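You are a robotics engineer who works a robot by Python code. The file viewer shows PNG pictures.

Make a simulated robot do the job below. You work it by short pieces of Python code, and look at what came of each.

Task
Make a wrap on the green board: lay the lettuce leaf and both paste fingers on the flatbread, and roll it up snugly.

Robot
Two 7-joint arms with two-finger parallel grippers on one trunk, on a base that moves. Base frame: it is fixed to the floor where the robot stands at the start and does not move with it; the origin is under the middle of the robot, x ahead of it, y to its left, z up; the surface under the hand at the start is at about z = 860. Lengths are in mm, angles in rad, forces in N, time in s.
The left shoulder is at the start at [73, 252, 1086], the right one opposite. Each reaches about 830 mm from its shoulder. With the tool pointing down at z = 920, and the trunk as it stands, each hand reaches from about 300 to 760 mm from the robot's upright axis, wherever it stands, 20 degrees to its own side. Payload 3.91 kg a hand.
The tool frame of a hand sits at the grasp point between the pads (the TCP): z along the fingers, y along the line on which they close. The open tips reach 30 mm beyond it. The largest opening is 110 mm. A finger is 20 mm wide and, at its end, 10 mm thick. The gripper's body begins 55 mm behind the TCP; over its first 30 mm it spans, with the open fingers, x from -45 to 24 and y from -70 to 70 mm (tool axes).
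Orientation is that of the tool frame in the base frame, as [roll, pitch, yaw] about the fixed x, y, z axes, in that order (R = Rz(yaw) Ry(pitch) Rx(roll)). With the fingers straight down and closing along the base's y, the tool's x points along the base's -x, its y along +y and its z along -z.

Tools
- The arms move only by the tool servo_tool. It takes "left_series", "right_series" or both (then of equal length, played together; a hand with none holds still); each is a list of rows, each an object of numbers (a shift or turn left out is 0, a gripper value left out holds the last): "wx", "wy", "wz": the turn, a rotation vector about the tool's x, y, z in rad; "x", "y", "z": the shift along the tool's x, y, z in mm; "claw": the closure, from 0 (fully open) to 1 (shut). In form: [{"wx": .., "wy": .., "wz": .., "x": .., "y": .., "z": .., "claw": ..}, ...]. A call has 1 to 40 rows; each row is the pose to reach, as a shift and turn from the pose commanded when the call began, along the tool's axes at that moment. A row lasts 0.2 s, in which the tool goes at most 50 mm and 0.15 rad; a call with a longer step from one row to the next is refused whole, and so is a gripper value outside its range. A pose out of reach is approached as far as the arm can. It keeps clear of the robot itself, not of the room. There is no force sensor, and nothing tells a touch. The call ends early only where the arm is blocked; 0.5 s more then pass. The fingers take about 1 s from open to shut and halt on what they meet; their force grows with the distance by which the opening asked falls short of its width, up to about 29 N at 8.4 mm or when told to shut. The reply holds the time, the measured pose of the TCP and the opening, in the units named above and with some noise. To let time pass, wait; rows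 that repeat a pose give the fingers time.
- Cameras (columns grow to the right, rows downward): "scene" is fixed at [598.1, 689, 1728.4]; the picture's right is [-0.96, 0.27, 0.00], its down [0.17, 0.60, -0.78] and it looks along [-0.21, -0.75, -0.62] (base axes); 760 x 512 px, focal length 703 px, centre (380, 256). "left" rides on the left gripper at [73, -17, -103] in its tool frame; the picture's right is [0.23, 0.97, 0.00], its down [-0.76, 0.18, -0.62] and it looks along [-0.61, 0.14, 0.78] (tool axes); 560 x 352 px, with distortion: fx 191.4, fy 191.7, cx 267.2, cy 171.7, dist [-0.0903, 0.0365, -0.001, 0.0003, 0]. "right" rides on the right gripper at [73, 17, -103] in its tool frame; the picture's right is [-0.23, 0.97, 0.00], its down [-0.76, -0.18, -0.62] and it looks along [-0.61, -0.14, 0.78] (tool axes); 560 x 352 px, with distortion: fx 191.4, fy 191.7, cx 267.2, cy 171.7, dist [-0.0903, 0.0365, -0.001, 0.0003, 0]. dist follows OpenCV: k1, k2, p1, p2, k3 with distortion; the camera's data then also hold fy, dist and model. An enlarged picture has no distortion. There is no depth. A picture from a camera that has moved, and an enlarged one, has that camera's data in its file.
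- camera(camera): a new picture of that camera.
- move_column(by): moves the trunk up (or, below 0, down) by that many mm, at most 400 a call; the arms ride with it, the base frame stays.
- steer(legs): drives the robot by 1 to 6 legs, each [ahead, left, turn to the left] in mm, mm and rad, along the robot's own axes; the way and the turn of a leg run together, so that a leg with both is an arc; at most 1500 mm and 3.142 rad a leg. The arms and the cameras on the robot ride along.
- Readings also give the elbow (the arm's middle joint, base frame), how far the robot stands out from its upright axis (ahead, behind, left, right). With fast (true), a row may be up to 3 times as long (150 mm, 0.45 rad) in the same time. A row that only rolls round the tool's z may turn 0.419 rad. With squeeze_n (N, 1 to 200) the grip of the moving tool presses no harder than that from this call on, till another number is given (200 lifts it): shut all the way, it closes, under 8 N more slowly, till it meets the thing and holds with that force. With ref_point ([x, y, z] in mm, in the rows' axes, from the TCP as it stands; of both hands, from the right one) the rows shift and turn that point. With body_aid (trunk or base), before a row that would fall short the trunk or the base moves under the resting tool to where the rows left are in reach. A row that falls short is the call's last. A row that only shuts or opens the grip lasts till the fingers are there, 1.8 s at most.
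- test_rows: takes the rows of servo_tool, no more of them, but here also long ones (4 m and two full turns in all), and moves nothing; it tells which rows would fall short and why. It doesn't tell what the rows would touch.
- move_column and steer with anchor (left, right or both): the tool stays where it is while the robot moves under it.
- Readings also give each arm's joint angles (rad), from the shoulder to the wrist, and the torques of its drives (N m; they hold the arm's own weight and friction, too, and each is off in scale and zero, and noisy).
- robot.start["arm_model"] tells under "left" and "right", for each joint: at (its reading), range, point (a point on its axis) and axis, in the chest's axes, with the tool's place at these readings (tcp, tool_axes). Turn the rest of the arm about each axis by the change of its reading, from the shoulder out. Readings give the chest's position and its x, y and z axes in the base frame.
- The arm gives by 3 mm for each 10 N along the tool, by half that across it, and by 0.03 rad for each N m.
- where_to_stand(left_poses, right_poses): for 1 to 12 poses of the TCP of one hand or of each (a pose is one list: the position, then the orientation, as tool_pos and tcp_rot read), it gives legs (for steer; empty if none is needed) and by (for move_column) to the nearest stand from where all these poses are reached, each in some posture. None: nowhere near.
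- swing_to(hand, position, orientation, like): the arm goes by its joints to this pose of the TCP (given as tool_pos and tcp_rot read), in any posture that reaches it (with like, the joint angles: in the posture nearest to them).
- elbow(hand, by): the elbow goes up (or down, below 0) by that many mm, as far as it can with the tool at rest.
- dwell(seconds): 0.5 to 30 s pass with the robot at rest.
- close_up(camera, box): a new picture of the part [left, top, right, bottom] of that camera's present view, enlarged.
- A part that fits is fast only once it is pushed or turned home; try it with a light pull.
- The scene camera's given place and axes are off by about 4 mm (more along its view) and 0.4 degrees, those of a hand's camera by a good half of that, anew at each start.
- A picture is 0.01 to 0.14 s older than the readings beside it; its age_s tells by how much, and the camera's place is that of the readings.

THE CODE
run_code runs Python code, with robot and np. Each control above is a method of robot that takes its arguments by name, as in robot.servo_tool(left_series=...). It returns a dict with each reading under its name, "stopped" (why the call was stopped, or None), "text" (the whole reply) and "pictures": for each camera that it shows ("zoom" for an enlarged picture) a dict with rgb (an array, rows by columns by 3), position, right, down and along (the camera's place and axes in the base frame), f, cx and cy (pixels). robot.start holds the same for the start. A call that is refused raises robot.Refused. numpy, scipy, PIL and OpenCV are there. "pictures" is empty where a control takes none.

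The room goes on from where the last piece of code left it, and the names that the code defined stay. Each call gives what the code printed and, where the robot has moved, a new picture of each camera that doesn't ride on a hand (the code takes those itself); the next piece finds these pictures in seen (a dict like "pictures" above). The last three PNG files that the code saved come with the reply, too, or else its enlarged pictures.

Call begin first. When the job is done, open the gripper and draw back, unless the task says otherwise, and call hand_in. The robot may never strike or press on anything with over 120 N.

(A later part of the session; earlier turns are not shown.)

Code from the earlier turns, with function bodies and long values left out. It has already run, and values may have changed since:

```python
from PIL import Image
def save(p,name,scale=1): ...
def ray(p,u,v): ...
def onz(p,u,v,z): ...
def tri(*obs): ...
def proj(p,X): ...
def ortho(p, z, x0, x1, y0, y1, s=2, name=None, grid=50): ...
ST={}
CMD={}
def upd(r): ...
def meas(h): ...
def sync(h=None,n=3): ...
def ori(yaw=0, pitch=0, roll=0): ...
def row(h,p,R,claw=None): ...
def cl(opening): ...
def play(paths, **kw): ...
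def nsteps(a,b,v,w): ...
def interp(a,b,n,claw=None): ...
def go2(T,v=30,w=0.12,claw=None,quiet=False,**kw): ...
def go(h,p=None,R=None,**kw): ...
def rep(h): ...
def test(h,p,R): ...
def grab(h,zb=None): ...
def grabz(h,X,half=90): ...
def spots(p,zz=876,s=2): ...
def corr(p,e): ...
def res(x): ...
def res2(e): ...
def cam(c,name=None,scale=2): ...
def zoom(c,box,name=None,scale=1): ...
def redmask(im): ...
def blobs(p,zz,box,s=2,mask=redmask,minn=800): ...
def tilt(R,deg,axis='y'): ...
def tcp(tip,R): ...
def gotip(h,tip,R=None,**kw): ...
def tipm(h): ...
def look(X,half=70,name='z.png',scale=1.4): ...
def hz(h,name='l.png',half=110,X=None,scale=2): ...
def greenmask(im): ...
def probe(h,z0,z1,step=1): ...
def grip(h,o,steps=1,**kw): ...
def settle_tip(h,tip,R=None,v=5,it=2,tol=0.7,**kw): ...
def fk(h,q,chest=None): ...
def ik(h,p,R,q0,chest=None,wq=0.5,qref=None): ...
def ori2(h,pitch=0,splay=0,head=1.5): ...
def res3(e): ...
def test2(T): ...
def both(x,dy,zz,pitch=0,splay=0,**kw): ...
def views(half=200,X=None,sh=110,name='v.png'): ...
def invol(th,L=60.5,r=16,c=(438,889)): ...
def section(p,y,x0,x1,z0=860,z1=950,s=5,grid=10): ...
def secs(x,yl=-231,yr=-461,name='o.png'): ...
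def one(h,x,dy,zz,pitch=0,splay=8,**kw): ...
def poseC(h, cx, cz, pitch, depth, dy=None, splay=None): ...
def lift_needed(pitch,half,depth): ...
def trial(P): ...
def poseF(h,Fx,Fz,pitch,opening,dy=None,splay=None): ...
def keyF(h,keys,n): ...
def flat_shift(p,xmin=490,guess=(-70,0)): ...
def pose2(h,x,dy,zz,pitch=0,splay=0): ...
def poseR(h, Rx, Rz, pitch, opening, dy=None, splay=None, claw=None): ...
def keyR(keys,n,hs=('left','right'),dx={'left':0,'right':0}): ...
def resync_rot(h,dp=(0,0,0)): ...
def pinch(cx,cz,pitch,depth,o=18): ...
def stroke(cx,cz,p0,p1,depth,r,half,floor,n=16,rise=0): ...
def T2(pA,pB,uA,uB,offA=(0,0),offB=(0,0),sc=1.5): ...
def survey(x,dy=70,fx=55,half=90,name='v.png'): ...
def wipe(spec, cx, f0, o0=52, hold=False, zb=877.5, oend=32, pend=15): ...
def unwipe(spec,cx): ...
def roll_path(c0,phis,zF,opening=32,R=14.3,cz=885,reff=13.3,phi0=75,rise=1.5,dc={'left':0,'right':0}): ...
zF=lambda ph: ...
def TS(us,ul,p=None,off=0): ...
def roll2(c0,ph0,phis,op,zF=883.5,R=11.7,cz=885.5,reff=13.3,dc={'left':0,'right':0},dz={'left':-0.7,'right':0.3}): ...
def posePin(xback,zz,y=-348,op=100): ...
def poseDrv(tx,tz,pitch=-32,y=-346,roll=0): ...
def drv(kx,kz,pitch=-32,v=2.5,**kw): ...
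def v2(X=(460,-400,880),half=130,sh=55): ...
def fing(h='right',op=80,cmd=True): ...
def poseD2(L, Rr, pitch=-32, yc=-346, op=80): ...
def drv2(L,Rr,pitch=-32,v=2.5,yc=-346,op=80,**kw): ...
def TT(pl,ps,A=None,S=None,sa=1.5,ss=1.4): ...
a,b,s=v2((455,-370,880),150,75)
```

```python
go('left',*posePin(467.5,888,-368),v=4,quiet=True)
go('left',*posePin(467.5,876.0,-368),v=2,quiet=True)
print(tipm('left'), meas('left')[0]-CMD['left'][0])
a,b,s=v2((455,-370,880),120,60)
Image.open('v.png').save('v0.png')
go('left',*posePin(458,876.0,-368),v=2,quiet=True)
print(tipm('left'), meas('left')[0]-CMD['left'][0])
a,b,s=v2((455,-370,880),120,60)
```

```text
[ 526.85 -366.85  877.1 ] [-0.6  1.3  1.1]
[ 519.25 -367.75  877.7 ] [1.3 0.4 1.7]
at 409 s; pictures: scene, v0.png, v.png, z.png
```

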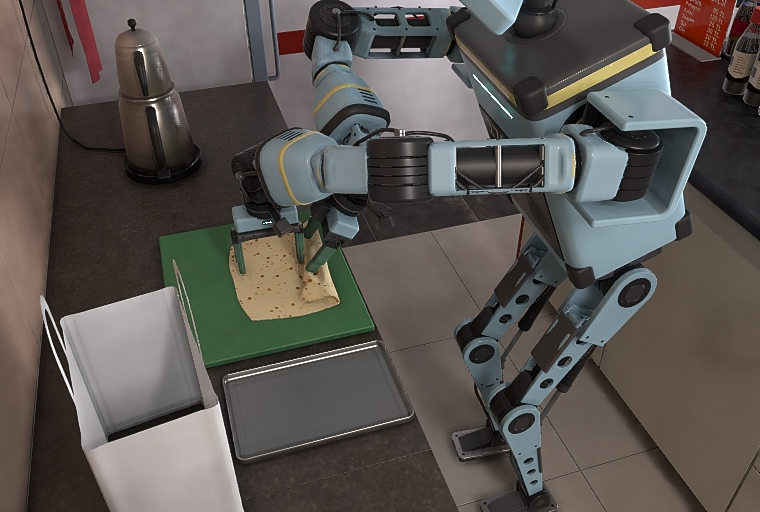

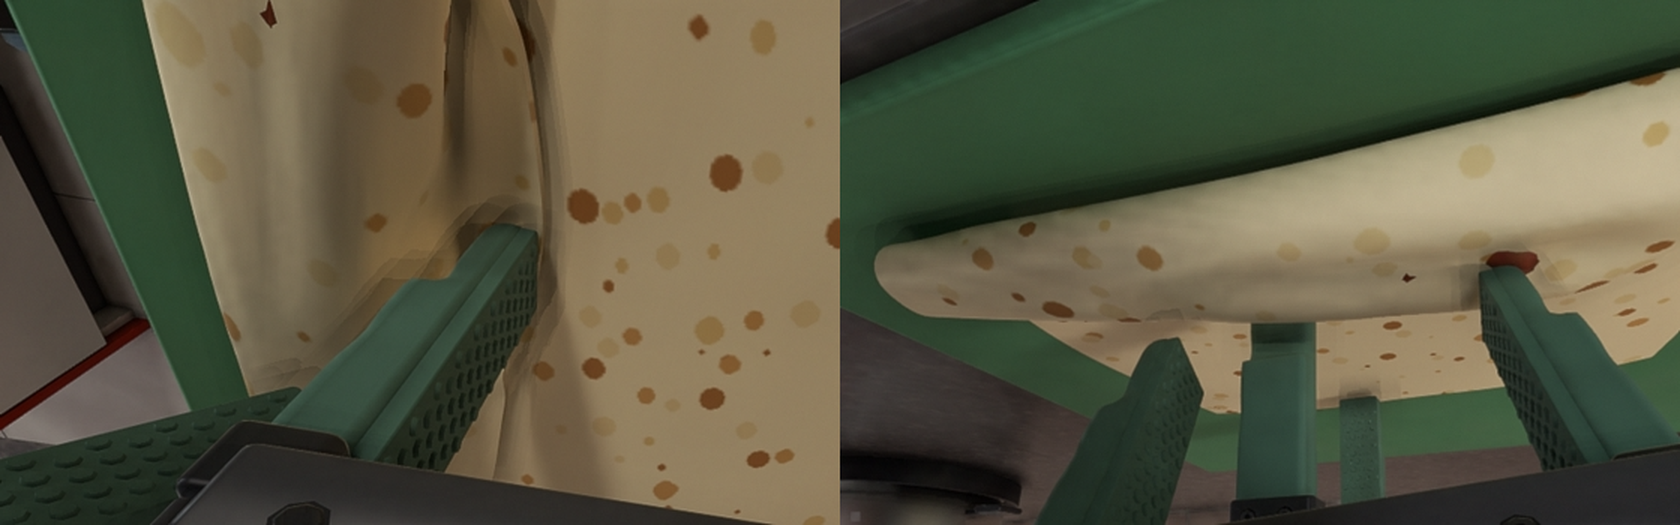

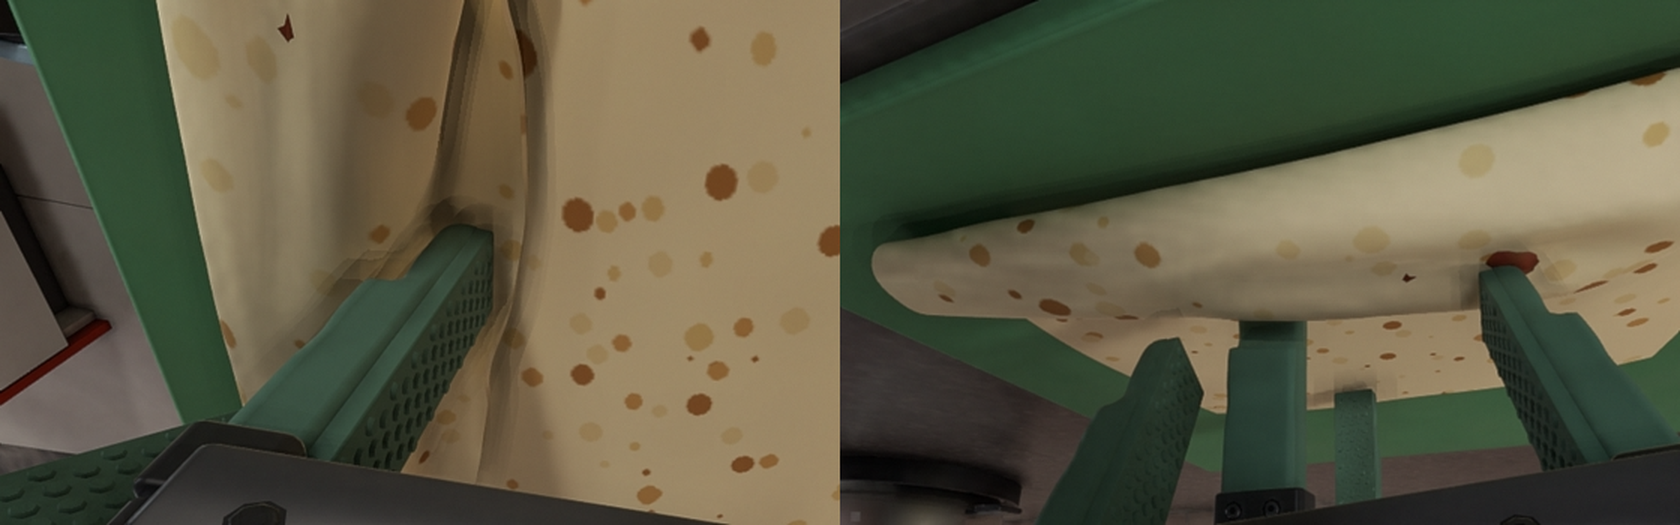

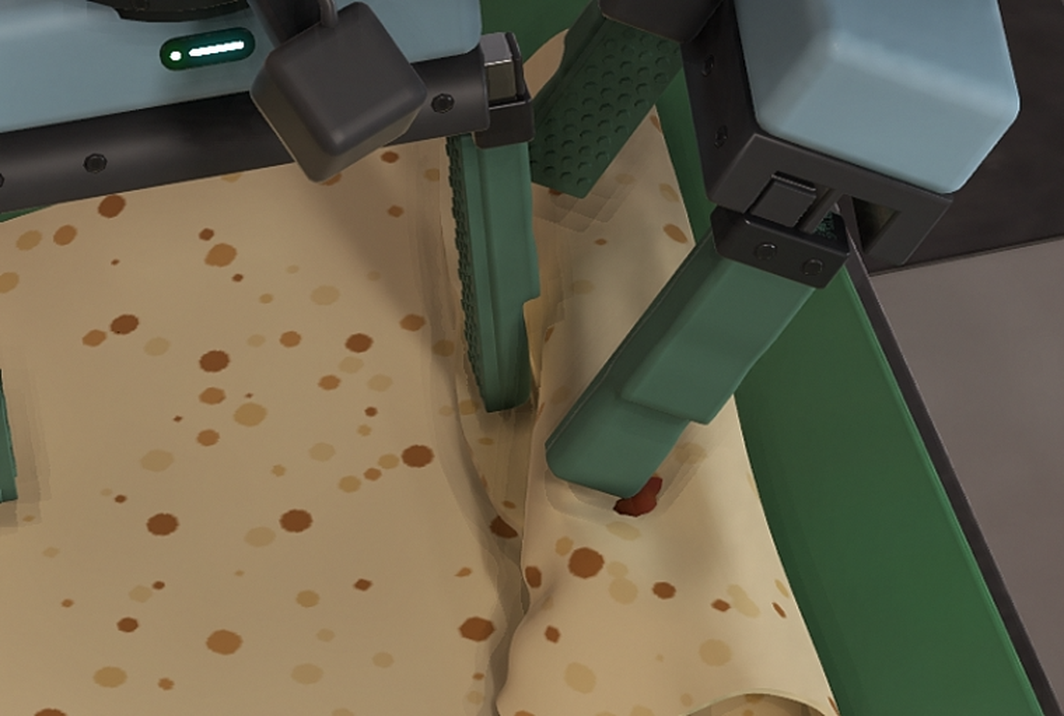

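```python
for pt in (-45,-55,-62,-70):
    for L in ((447,897),(470,893),(500,885)):
        try: print(pt,L,test2({'right':poseD2(L,L,pt)}))
        except Exception as e: print(pt,L,'ERR',str(e)[:200])
print({k:v for k,v in ST.items() if 'right' in k and ('elbow' in k or 'joint' in k)})
```

```text
-45 (447, 897) every row is in reach
-45 (470, 893) every row is in reach
-45 (500, 885) every row is in reach
-55 (447, 897) every row is in reach
-55 (470, 893) every row is in reach
-55 (500, 885) every row is in reach
-62 (447, 897) every row is in reach
-62 (470, 893) every row is in reach
-62 (500, 885) every row is in reach
-70 (447, 897) every row is in reach
-70 (470, 893) every row is in reach
-70 (500, 885) every row is in reach
{'right_joint angles': [2.138, 0.059, -2.014, 1.803, 1.119, -1.391, 1.916], 'right_joint torques': [12.06, 0.22, 6.23, -0.72, 0.2, -0.18, -0.05], 'right_elbow': [336.9, -589.3, 1228.0], "right joints allow a turn about the tool's z of": [1.745, -2.618]}
at 409 s; pictures: scene
```

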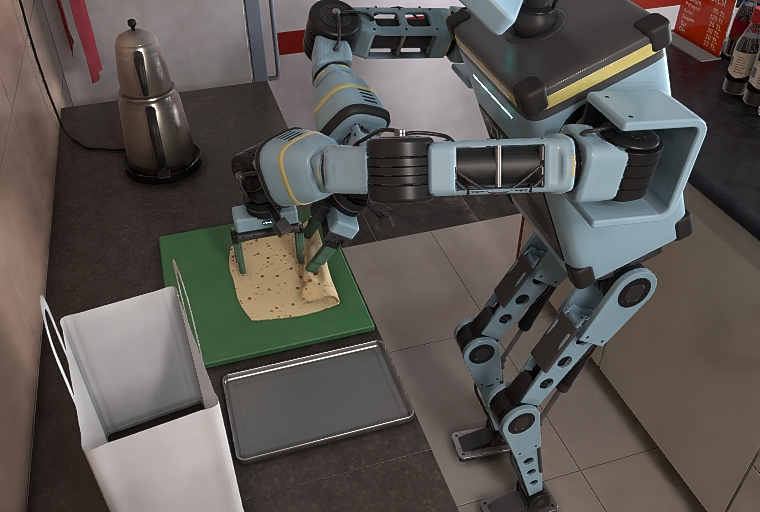

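```python
def campos(p,R): return p+R@np.array([73,17,-103.])
for pt in (-75,-80):
    for L in ((447,897),(490,892)):
        P_=poseD2(L,L,pt); print(pt,L,test2({'right':P_}),campos(*P_).round(0))
for pt in (-38,-44,-50,-56,-62):
    drv2((446.5,897),(440,907),pitch=pt,v=6)
print(ST['right_elbow'],campos(*CMD['right'][:2]))
a=hz('left','l.png',half=150,X=(450,-340,885)); s=look((440,-350,890),90)
```

```text
-75 (447, 897) every row is in reach [ 302. -329.  871.]
-75 (490, 892) every row is in reach [ 345. -329.  866.]
-80 (447, 897) every row is in reach [ 305. -329.  858.]
-80 (490, 892) every row is in reach [ 348. -329.  853.]
(446.5, 897) (440, 907) err [2.  1.6 0.4] meas [[449.1, -299.8, 897.7], [441.8, -388.9, 907.3]]
(446.5, 897) (440, 907) err [-0.2  0.4 -0.2] meas [[447.0, -300.9, 897.2], [439.7, -390.1, 906.6]]
(446.5, 897) (440, 907) err [ 1.6  0.6 -0. ] meas [[448.2, -300.6, 897.3], [441.5, -389.8, 906.7]]
(446.5, 897) (440, 907) err [ 1.8 -0.6 -0.5] meas [[448.8, -302.0, 896.7], [441.7, -391.2, 906.6]]
(446.5, 897) (440, 907) err [2.  0.3 1.1] meas [[448.9, -301.1, 898.5], [441.8, -390.3, 908.0]]
[334.9, -540.5, 1211.2] [ 297.88 -317.78  906.29]
at 415 s; pictures: scene, l.png, z.png
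```

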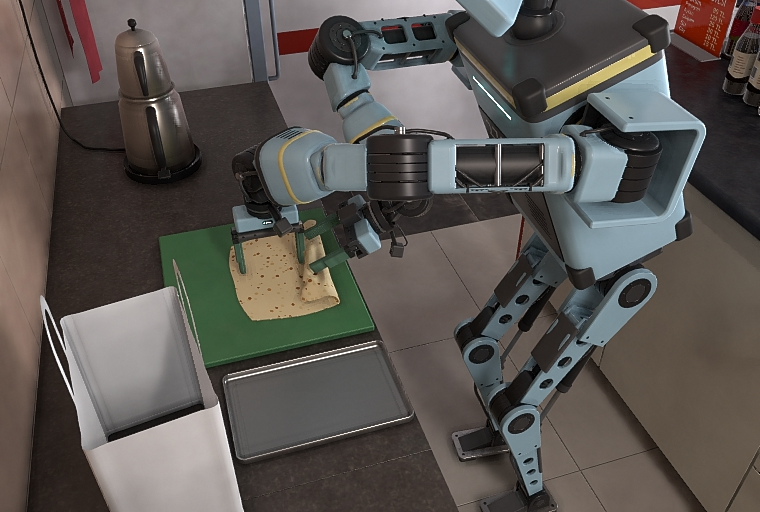

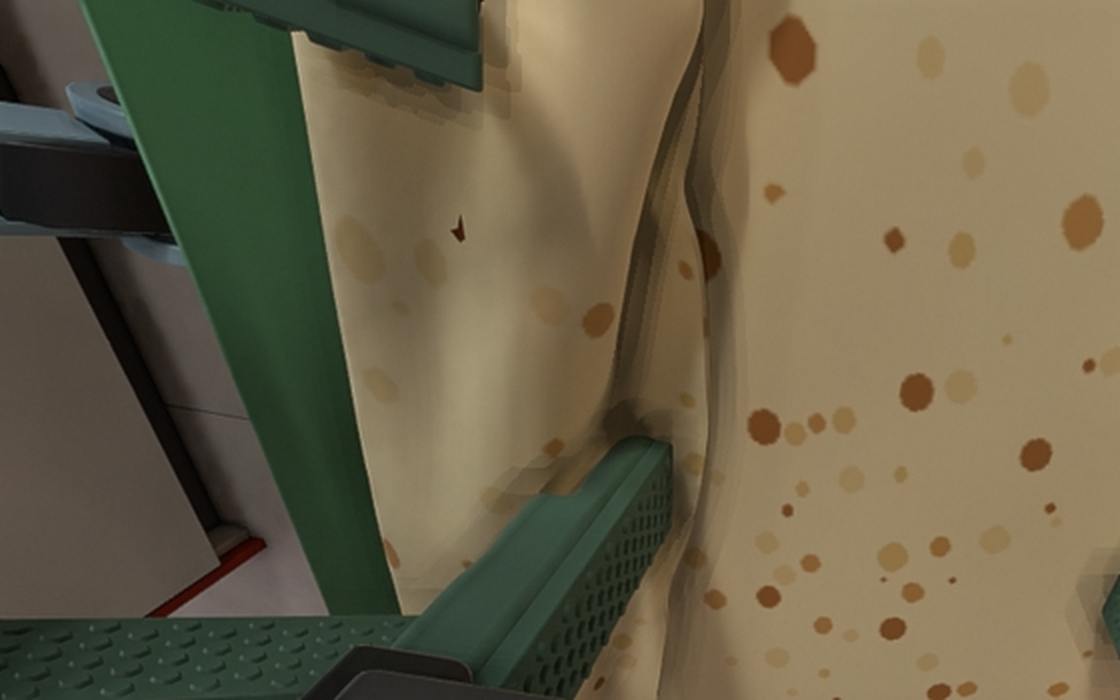

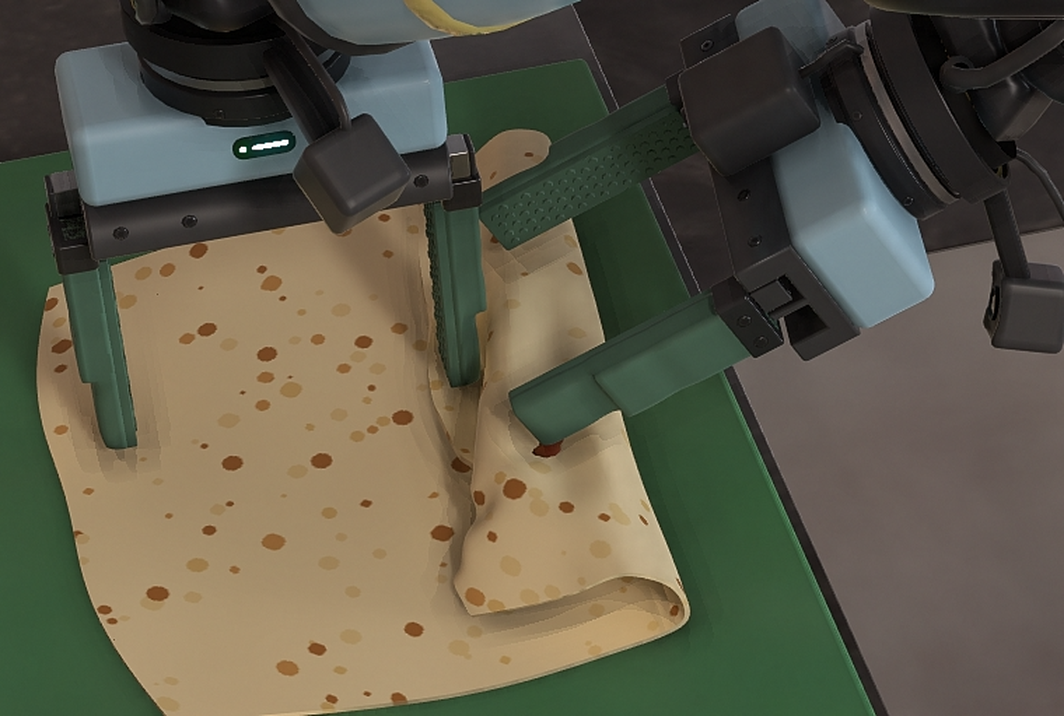

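```python
for pt in (-68,-73,-78):
    drv2((446.5,896.6),(440,906),pitch=pt,v=6)
drv2((446.5,896.4),(440,901),pitch=-78)
drv2((446.5,896.4),(440,898),pitch=-78)
drv2((446.5,896.4),(440,895.5),pitch=-78)
print(ST['right_elbow'],campos(*CMD['right'][:2]),ST['right_joint torques'])
a=hz('left','l.png',half=150,X=(450,-355,885)); s=look((440,-350,890),75)
```

```text
(446.5, 896.6) (440, 906) err [1.5 0.6 0.3] meas [[448.5, -300.8, 897.4], [441.2, -390.1, 906.1]]
(446.5, 896.6) (440, 906) err [ 2.  -0.1 -0.3] meas [[448.8, -301.2, 897.1], [442.1, -390.6, 905.4]]
(446.5, 896.6) (440, 906) err [ 0.7  0.4 -0.2] meas [[447.5, -300.9, 897.1], [440.6, -390.2, 905.5]]
(446.5, 896.4) (440, 901) err [1.8 0.5 0.3] meas [[448.7, -300.7, 897.3], [441.8, -390.3, 901.3]]
(446.5, 896.4) (440, 898) err [0.7 0.1 1.1] meas [[447.8, -301.0, 898.4], [440.7, -390.7, 899.2]]
(446.5, 896.4) (440, 895.5) err [-0.5 -0.   0.6] meas [[446.4, -301.3, 897.3], [439.4, -391.0, 896.2]]
[333.2, -537.8, 1155.3] [ 301.67 -318.36  862.2 ] [10.48, 0.47, 4.79, 1.23, 0.23, -0.18, -0.11]
at 420 s; pictures: scene, l.png, z.png
```

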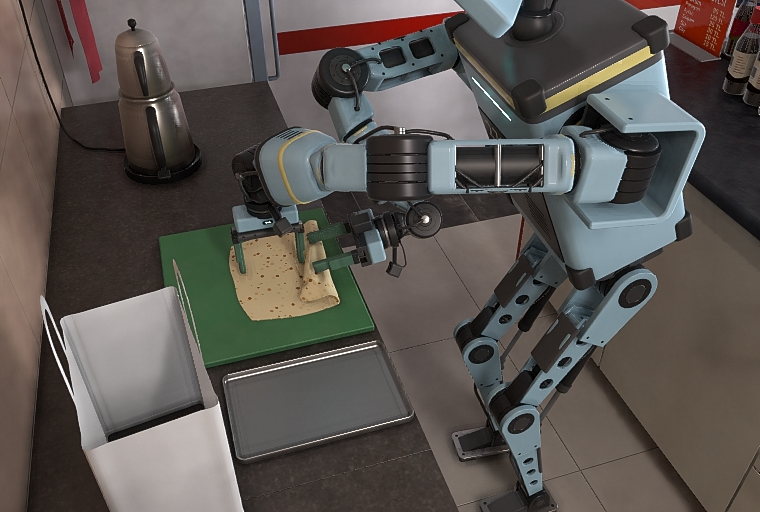

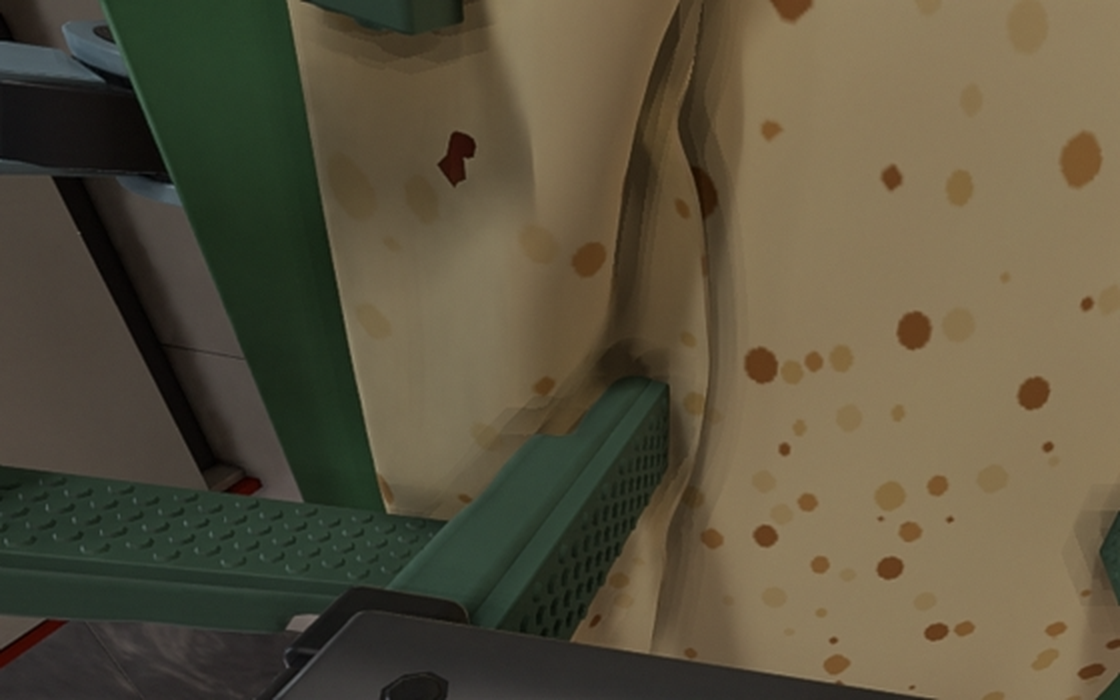

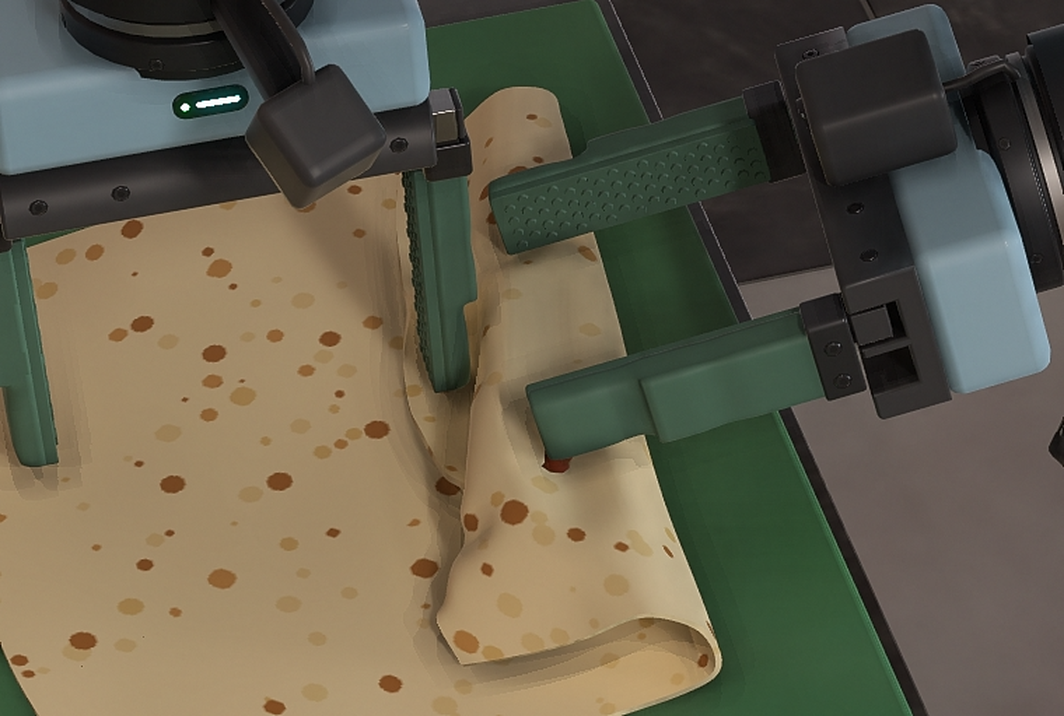

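```python
print('bump',onz(a,457/2,160/2,897))
drv2((446.5,895.6),(440,894),pitch=-78); print(ST['right_joint torques'])
drv2((449,895.6),(448,894),pitch=-78); print(ST['right_joint torques'])
drv2((452,895.6),(454,894),pitch=-78); print(ST['right_joint torques'])
print(tipm('left'), meas('left')[0]-CMD['left'][0])
a=hz('left','l.png',half=150,X=(450,-355,885)); s=look((440,-350,890),75)
```

```text
bump [ 441.86 -322.52  897.  ]
(446.5, 895.6) (440, 894) err [-0.8  0.3  1.4] meas [[446.0, -301.0, 897.3], [439.0, -390.7, 895.5]]
[9.65, -0.6, 4.25, 0.83, 0.34, 0.46, -0.02]
(449, 895.6) (448, 894) err [ 1.1 -0.   1.7] meas [[450.3, -301.0, 897.7], [449.2, -391.0, 895.8]]
[10.51, 0.16, 4.92, 1.38, 0.23, 0.33, -0.12]
(452, 895.6) (454, 894) err [-0.8 -0.2  0.7] meas [[451.4, -301.2, 896.9], [453.3, -391.1, 894.7]]
[10.43, 0.51, 4.22, 0.1, 0.33, 0.18, -0.16]
[ 518.95 -367.15  876.7 ] [1.  1.  0.7]
at 422 s; pictures: scene, l.png, z.png
```

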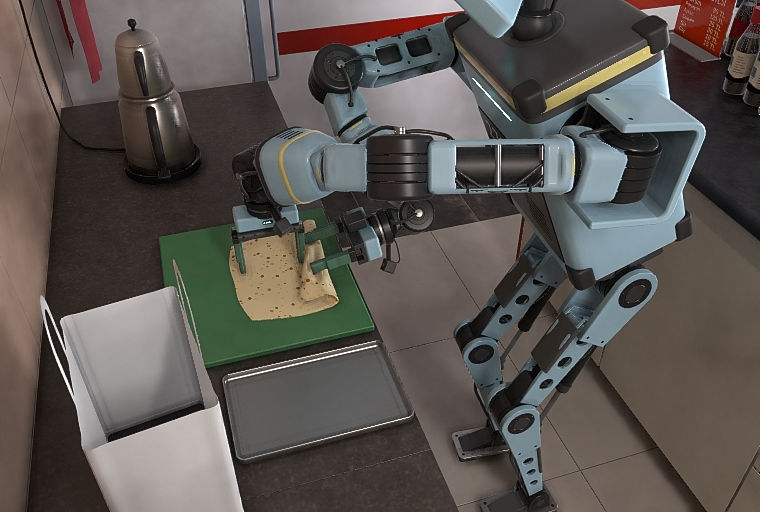

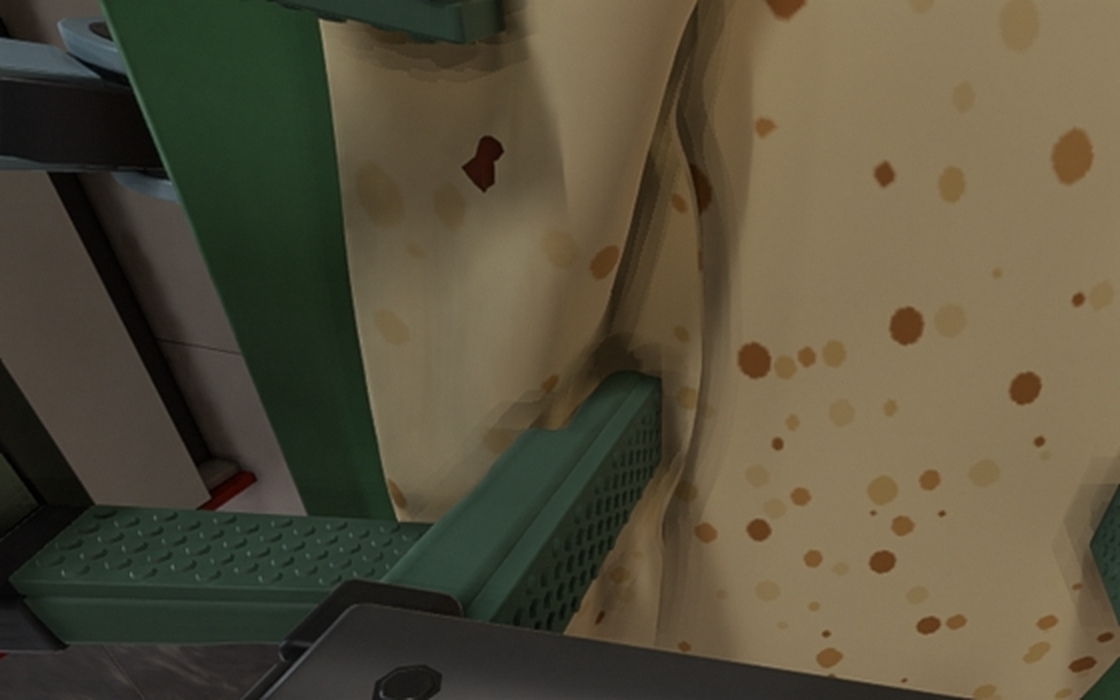

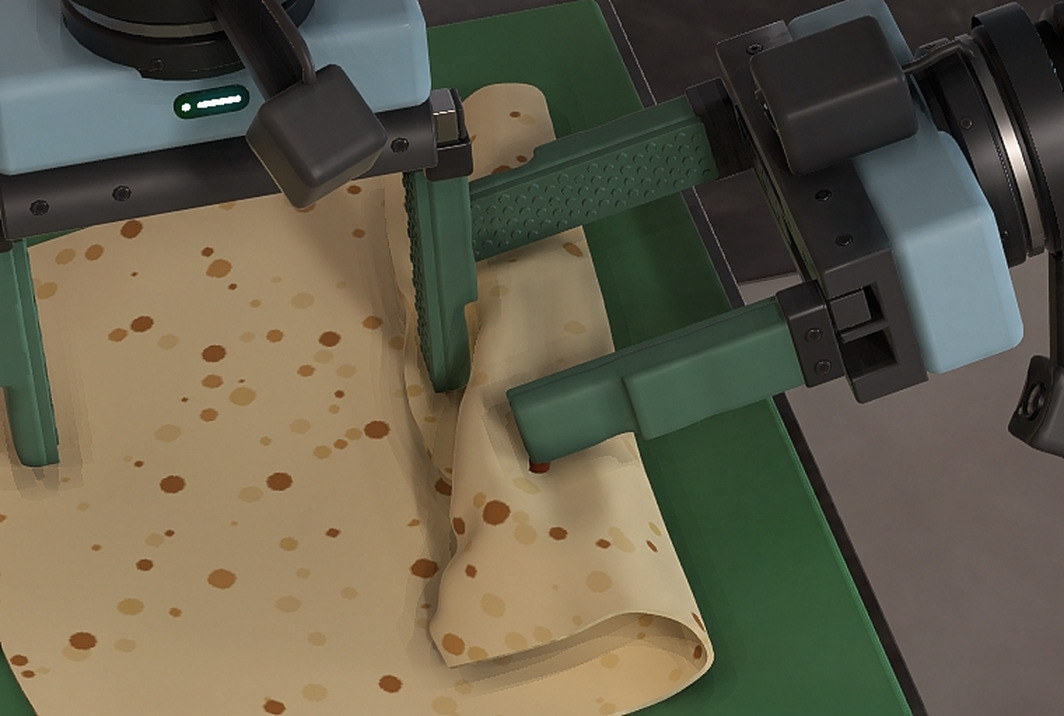

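```python
go('left',*posePin(458.5,881,-368),v=2,quiet=True)
go('left',*posePin(469,883,-368),v=4,quiet=True)
a0=hz('left','l0.png',half=120,X=(460,-355,885))
go('left',*posePin(469,875.8,-368),v=2,quiet=True)
print(tipm('left'), meas('left')[0]-CMD['left'][0])
a=hz('left','l.png',half=120,X=(460,-355,885)); s=look((450,-350,890),75)
```

```text
[ 529.45 -367.05  876.4 ] [0.5 1.1 0.6]
at 425 s; pictures: scene, l0.png, l.png, z.png
```

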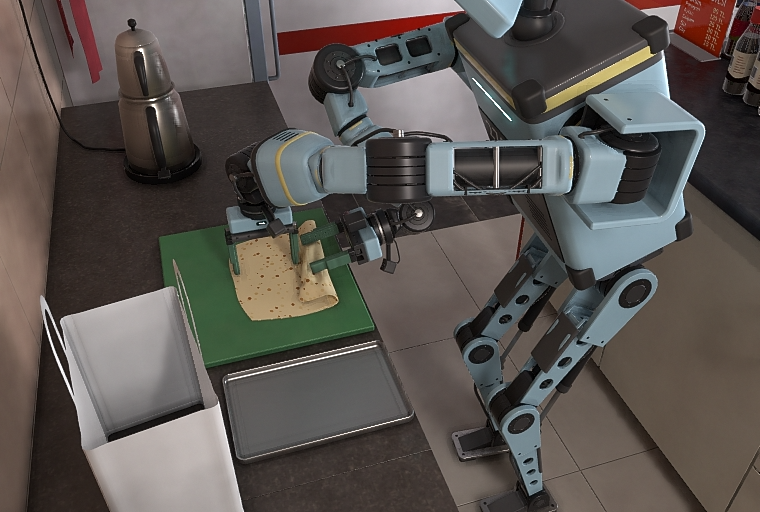

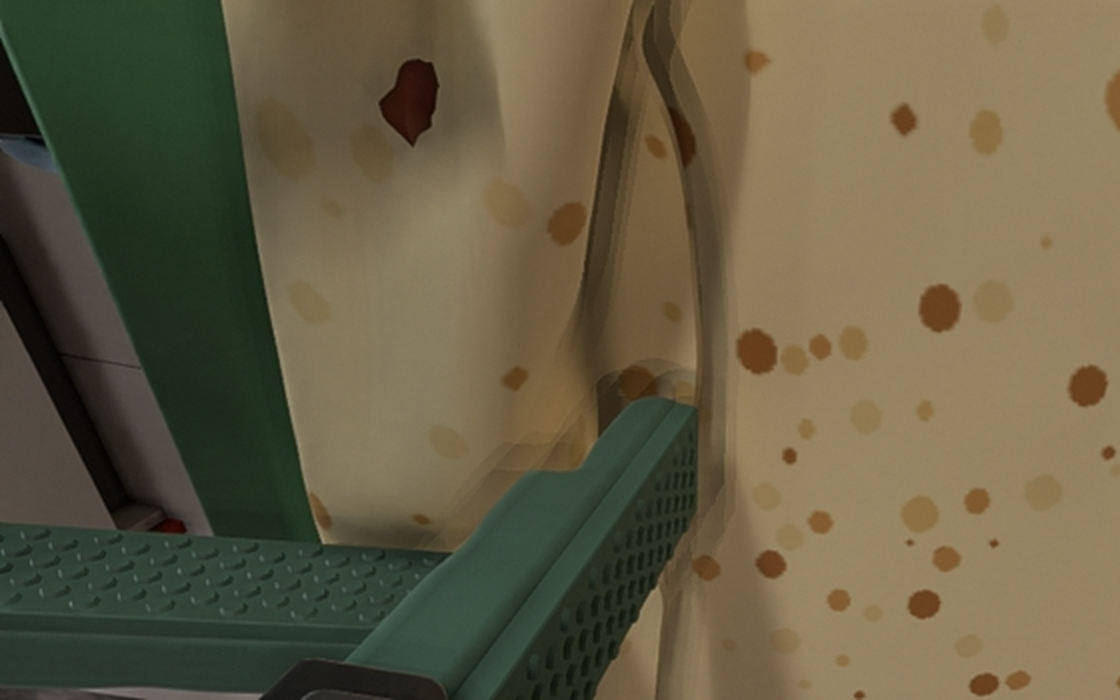

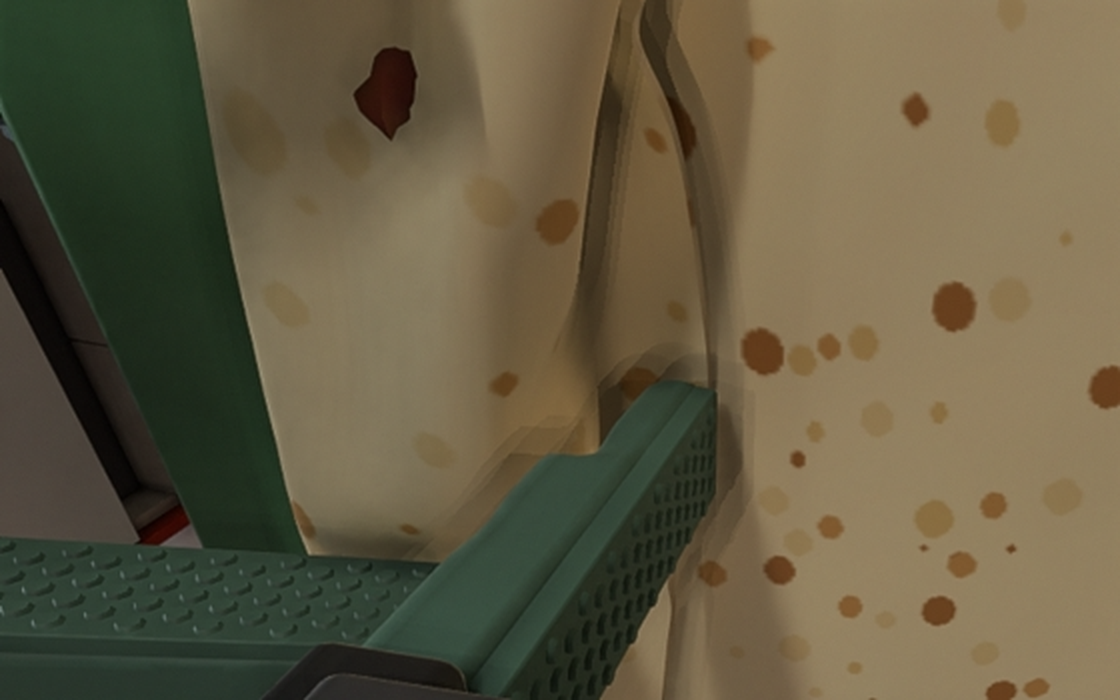

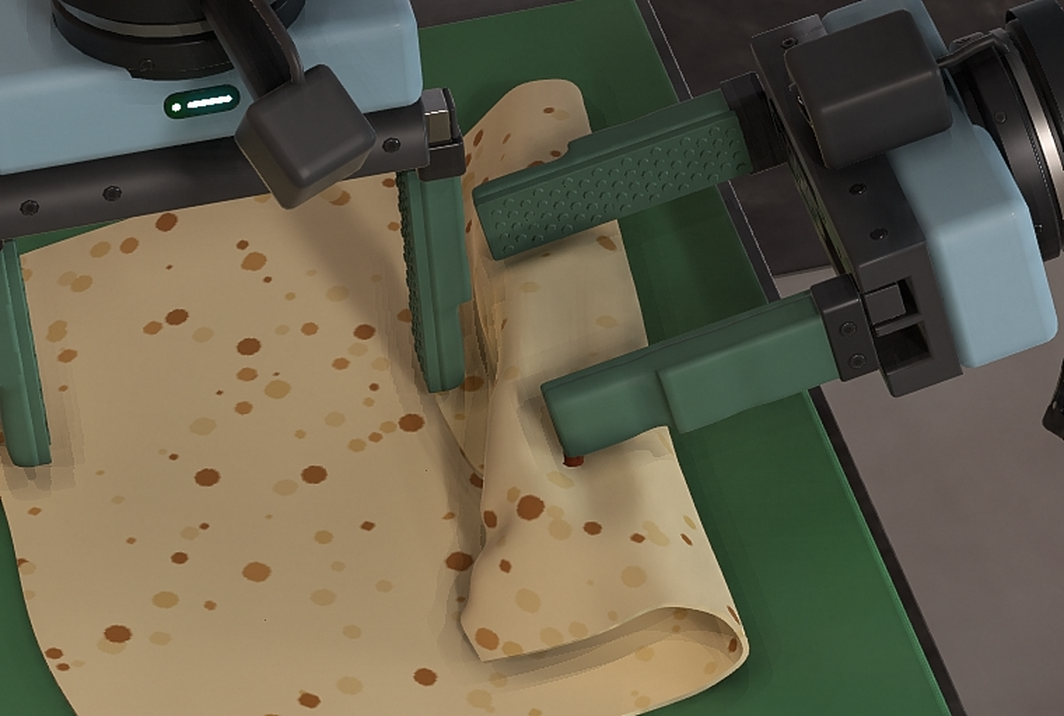

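```python
go('left',*posePin(469,881,-368),v=2,quiet=True)
go('left',*posePin(474.5,881,-368),v=3,quiet=True)
go('left',*posePin(474.5,875.3,-368),v=2,quiet=True)
go('left',*posePin(468,875.3,-368),v=2,quiet=True)
print(tipm('left'), meas('left')[0]-CMD['left'][0])
a0=hz('left','l0.png',half=120,X=(460,-355,885))
drv2((460,894.8),(462,893.3),pitch=-78); print(ST['right_joint torques'])
a=hz('left','l.png',half=120,X=(460,-355,885)); s=look((450,-350,890),75)
```

```text
[ 527.78 -366.65  875.7 ] [-0.2  1.5  0.4]
(460, 894.8) (462, 893.3) err [-3.   0.4  1.4] meas [[457.1, -300.5, 896.9], [459.1, -390.5, 894.6]]
[10.56, 0.14, 4.34, 0.06, 0.43, 0.78, -0.1]
at 430 s; pictures: scene, l0.png, l.png, z.png
```

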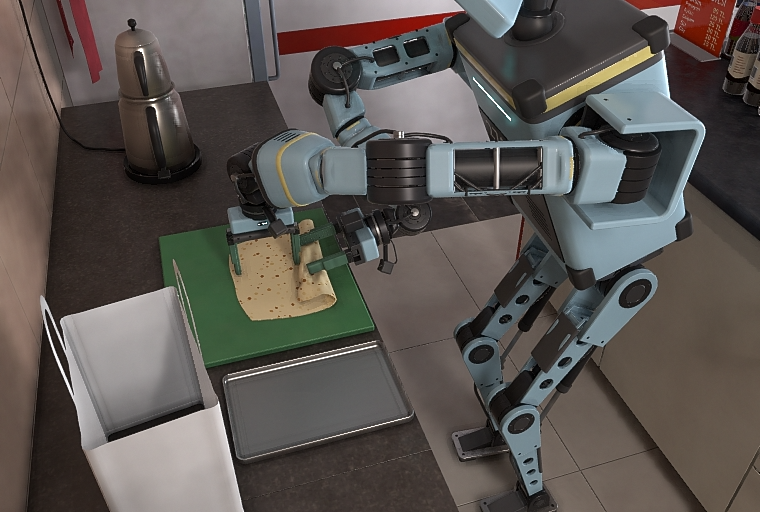

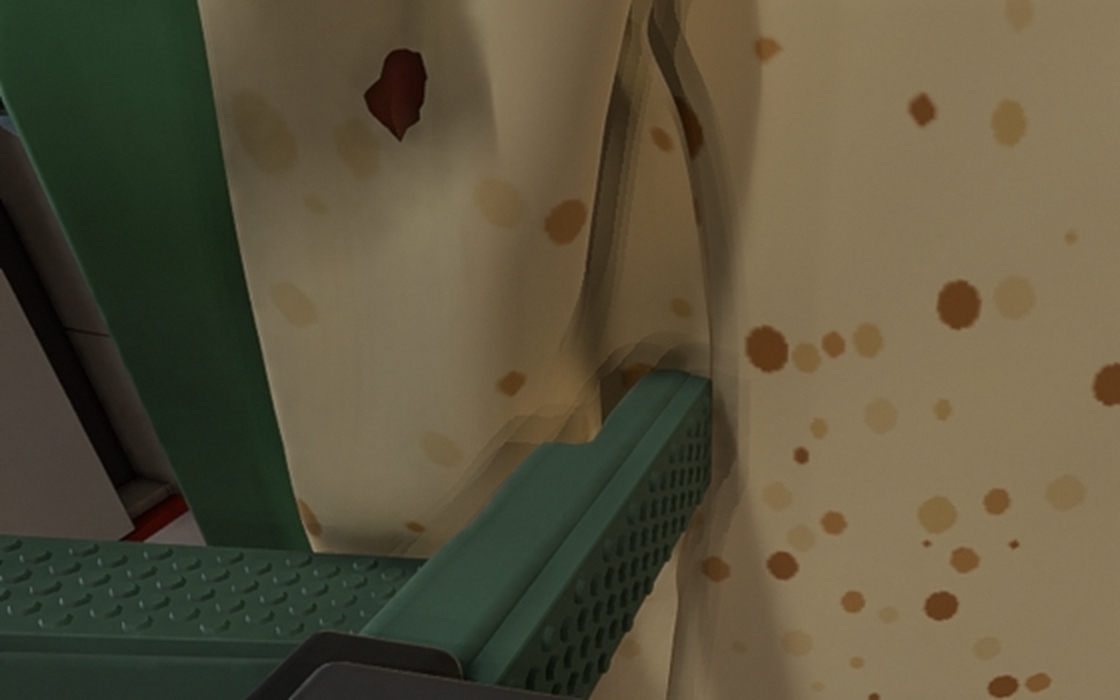

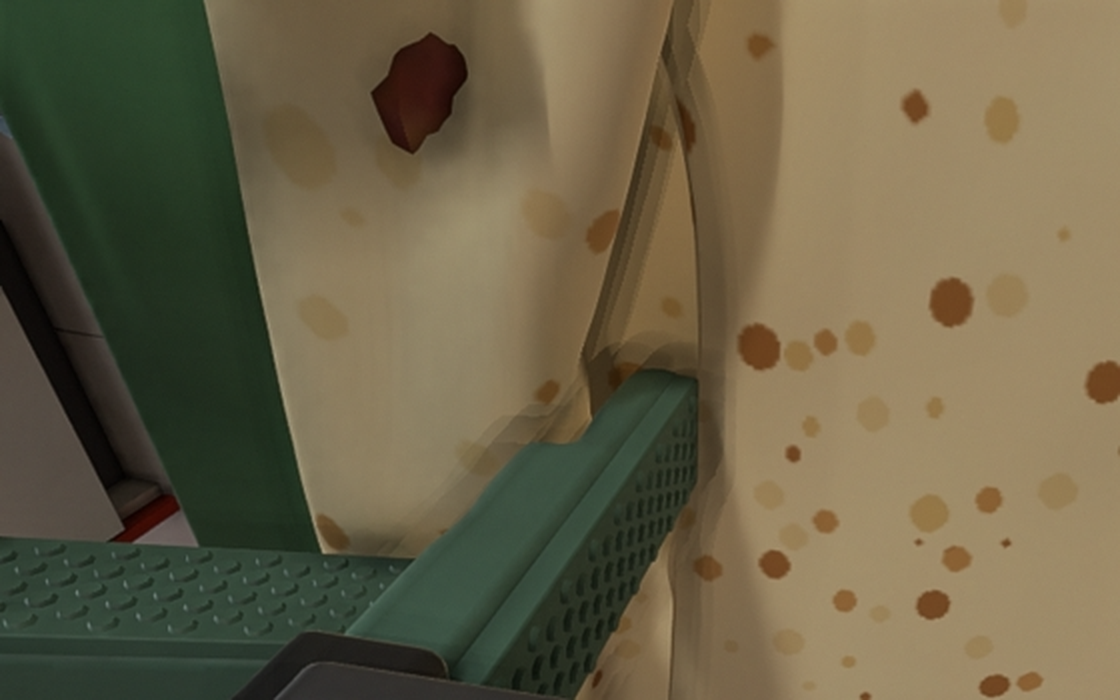

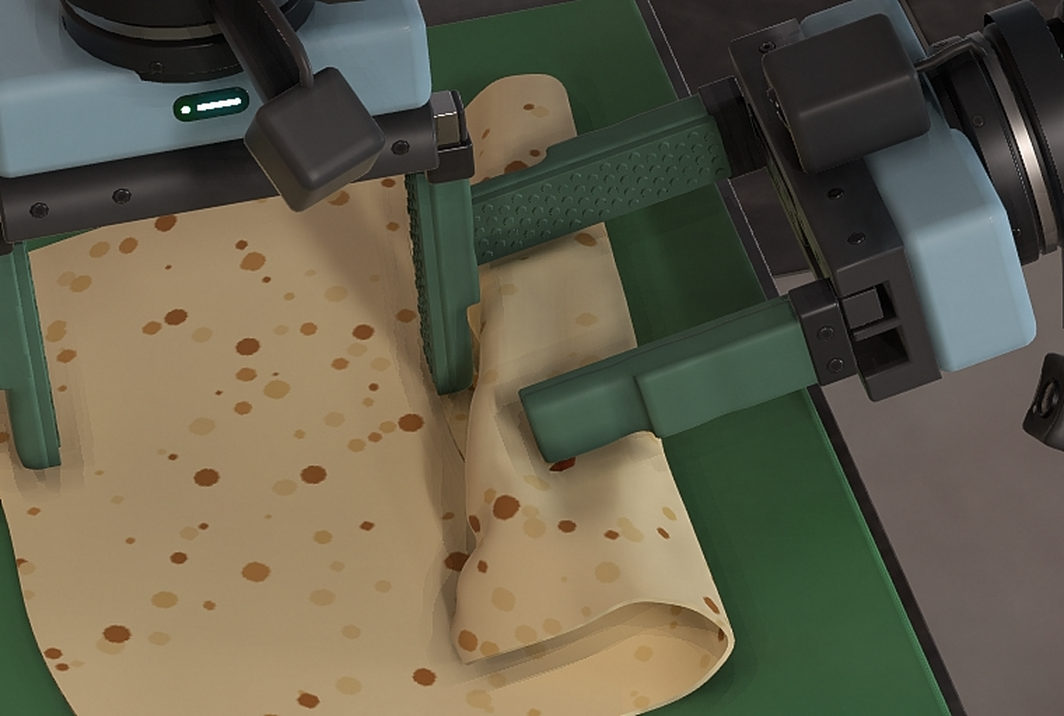

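```python
drv2((468,895.5),(471,893.5),pitch=-78); print(ST['right_joint torques'])
print(tipm('left'), meas('left')[0]-CMD['left'][0])
a=hz('left','l.png',half=150,X=(460,-355,885)); s=look((450,-350,890),75)
```

```text
(468, 895.5) (471, 893.5) err [-0.8 -1.8  0.5] meas [[467.3, -302.8, 896.3], [470.5, -392.7, 894.1]]
[12.04, -0.23, 5.51, 0.44, -0.03, -0.33, -0.08]
[ 527.06 -367.05  875.7 ] [-0.8  1.1  0.4]
at 431 s; pictures: scene, l.png, z.png
```

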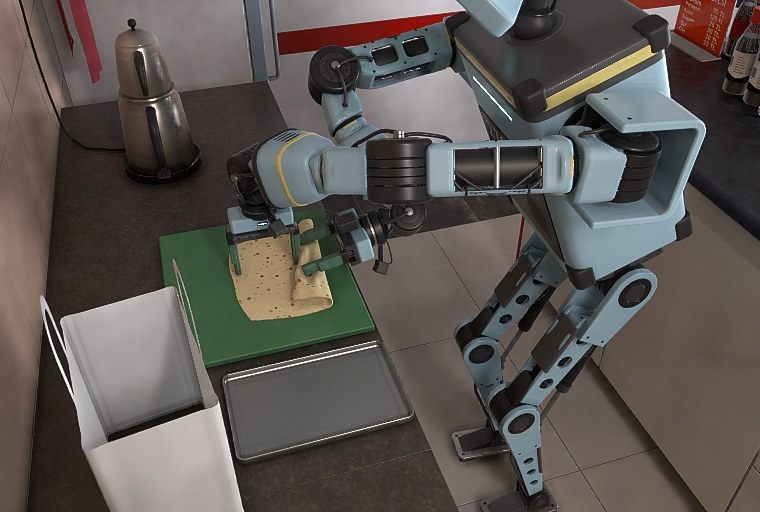

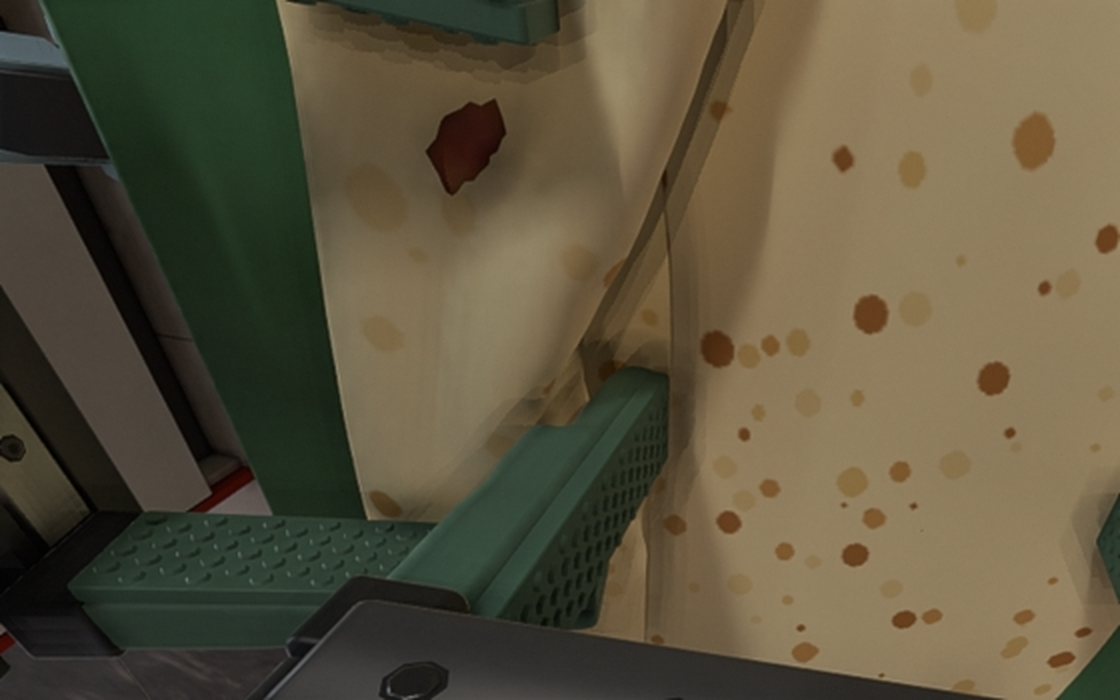

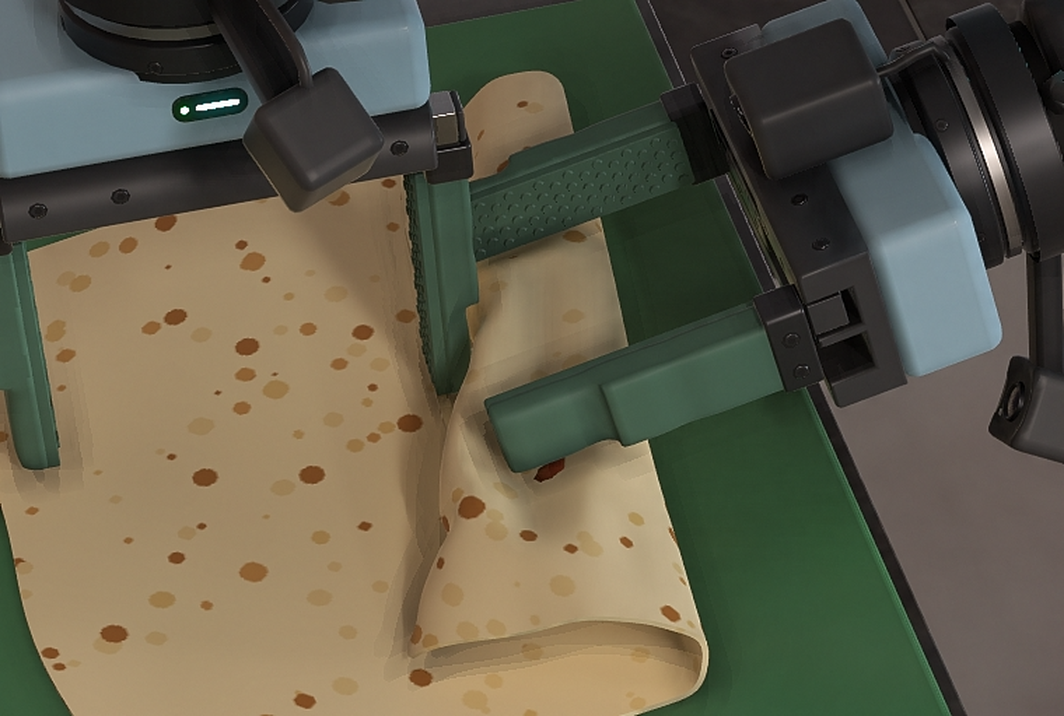

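```python
print('bump',TT((467,147),(549,470),sa=2))
print('back',[onz(a,u/2,v/2,886).round(0) for u,v in [(280,0),(310,200),(363,510)]])
print('front',[onz(a,u/2,v/2,886).round(0) for u,v in [(728,0),(690,120),(660,200),(590,335)]])
print('tail edge',[onz(a,u/2,v/2,876).round(0) for u,v in [(665,210),(672,330),(647,620)]])
print('left end',[onz(s,u/1.4,v/1.4,z_).round(0) for u,v,z_ in [(418,655,876),(408,645,876),(708,660,885),(600,622,897)]])
a1=hz('left','l.png',half=280,X=(450,-355,885))
s1=look((465,-260,885),45)
```

```text
bump (array([ 449.6, -322.7,  879.3]), [5.2, 5.2])
back [array([ 425., -311.,  886.]), array([ 422., -337.,  886.]), array([ 414., -401.,  886.])]
front [array([ 486., -296.,  886.]), array([ 481., -312.,  886.]), array([ 477., -324.,  886.]), array([ 464., -349.,  886.])]
tail edge [array([ 475., -328.,  876.]), array([ 476., -349.,  876.]), array([ 471., -431.,  876.])]
left end [array([ 500., -260.,  876.]), array([ 502., -265.,  876.]), array([ 432., -228.,  885.]), array([ 457., -236.,  897.])]
at 431 s; pictures: l.png, z.png
```

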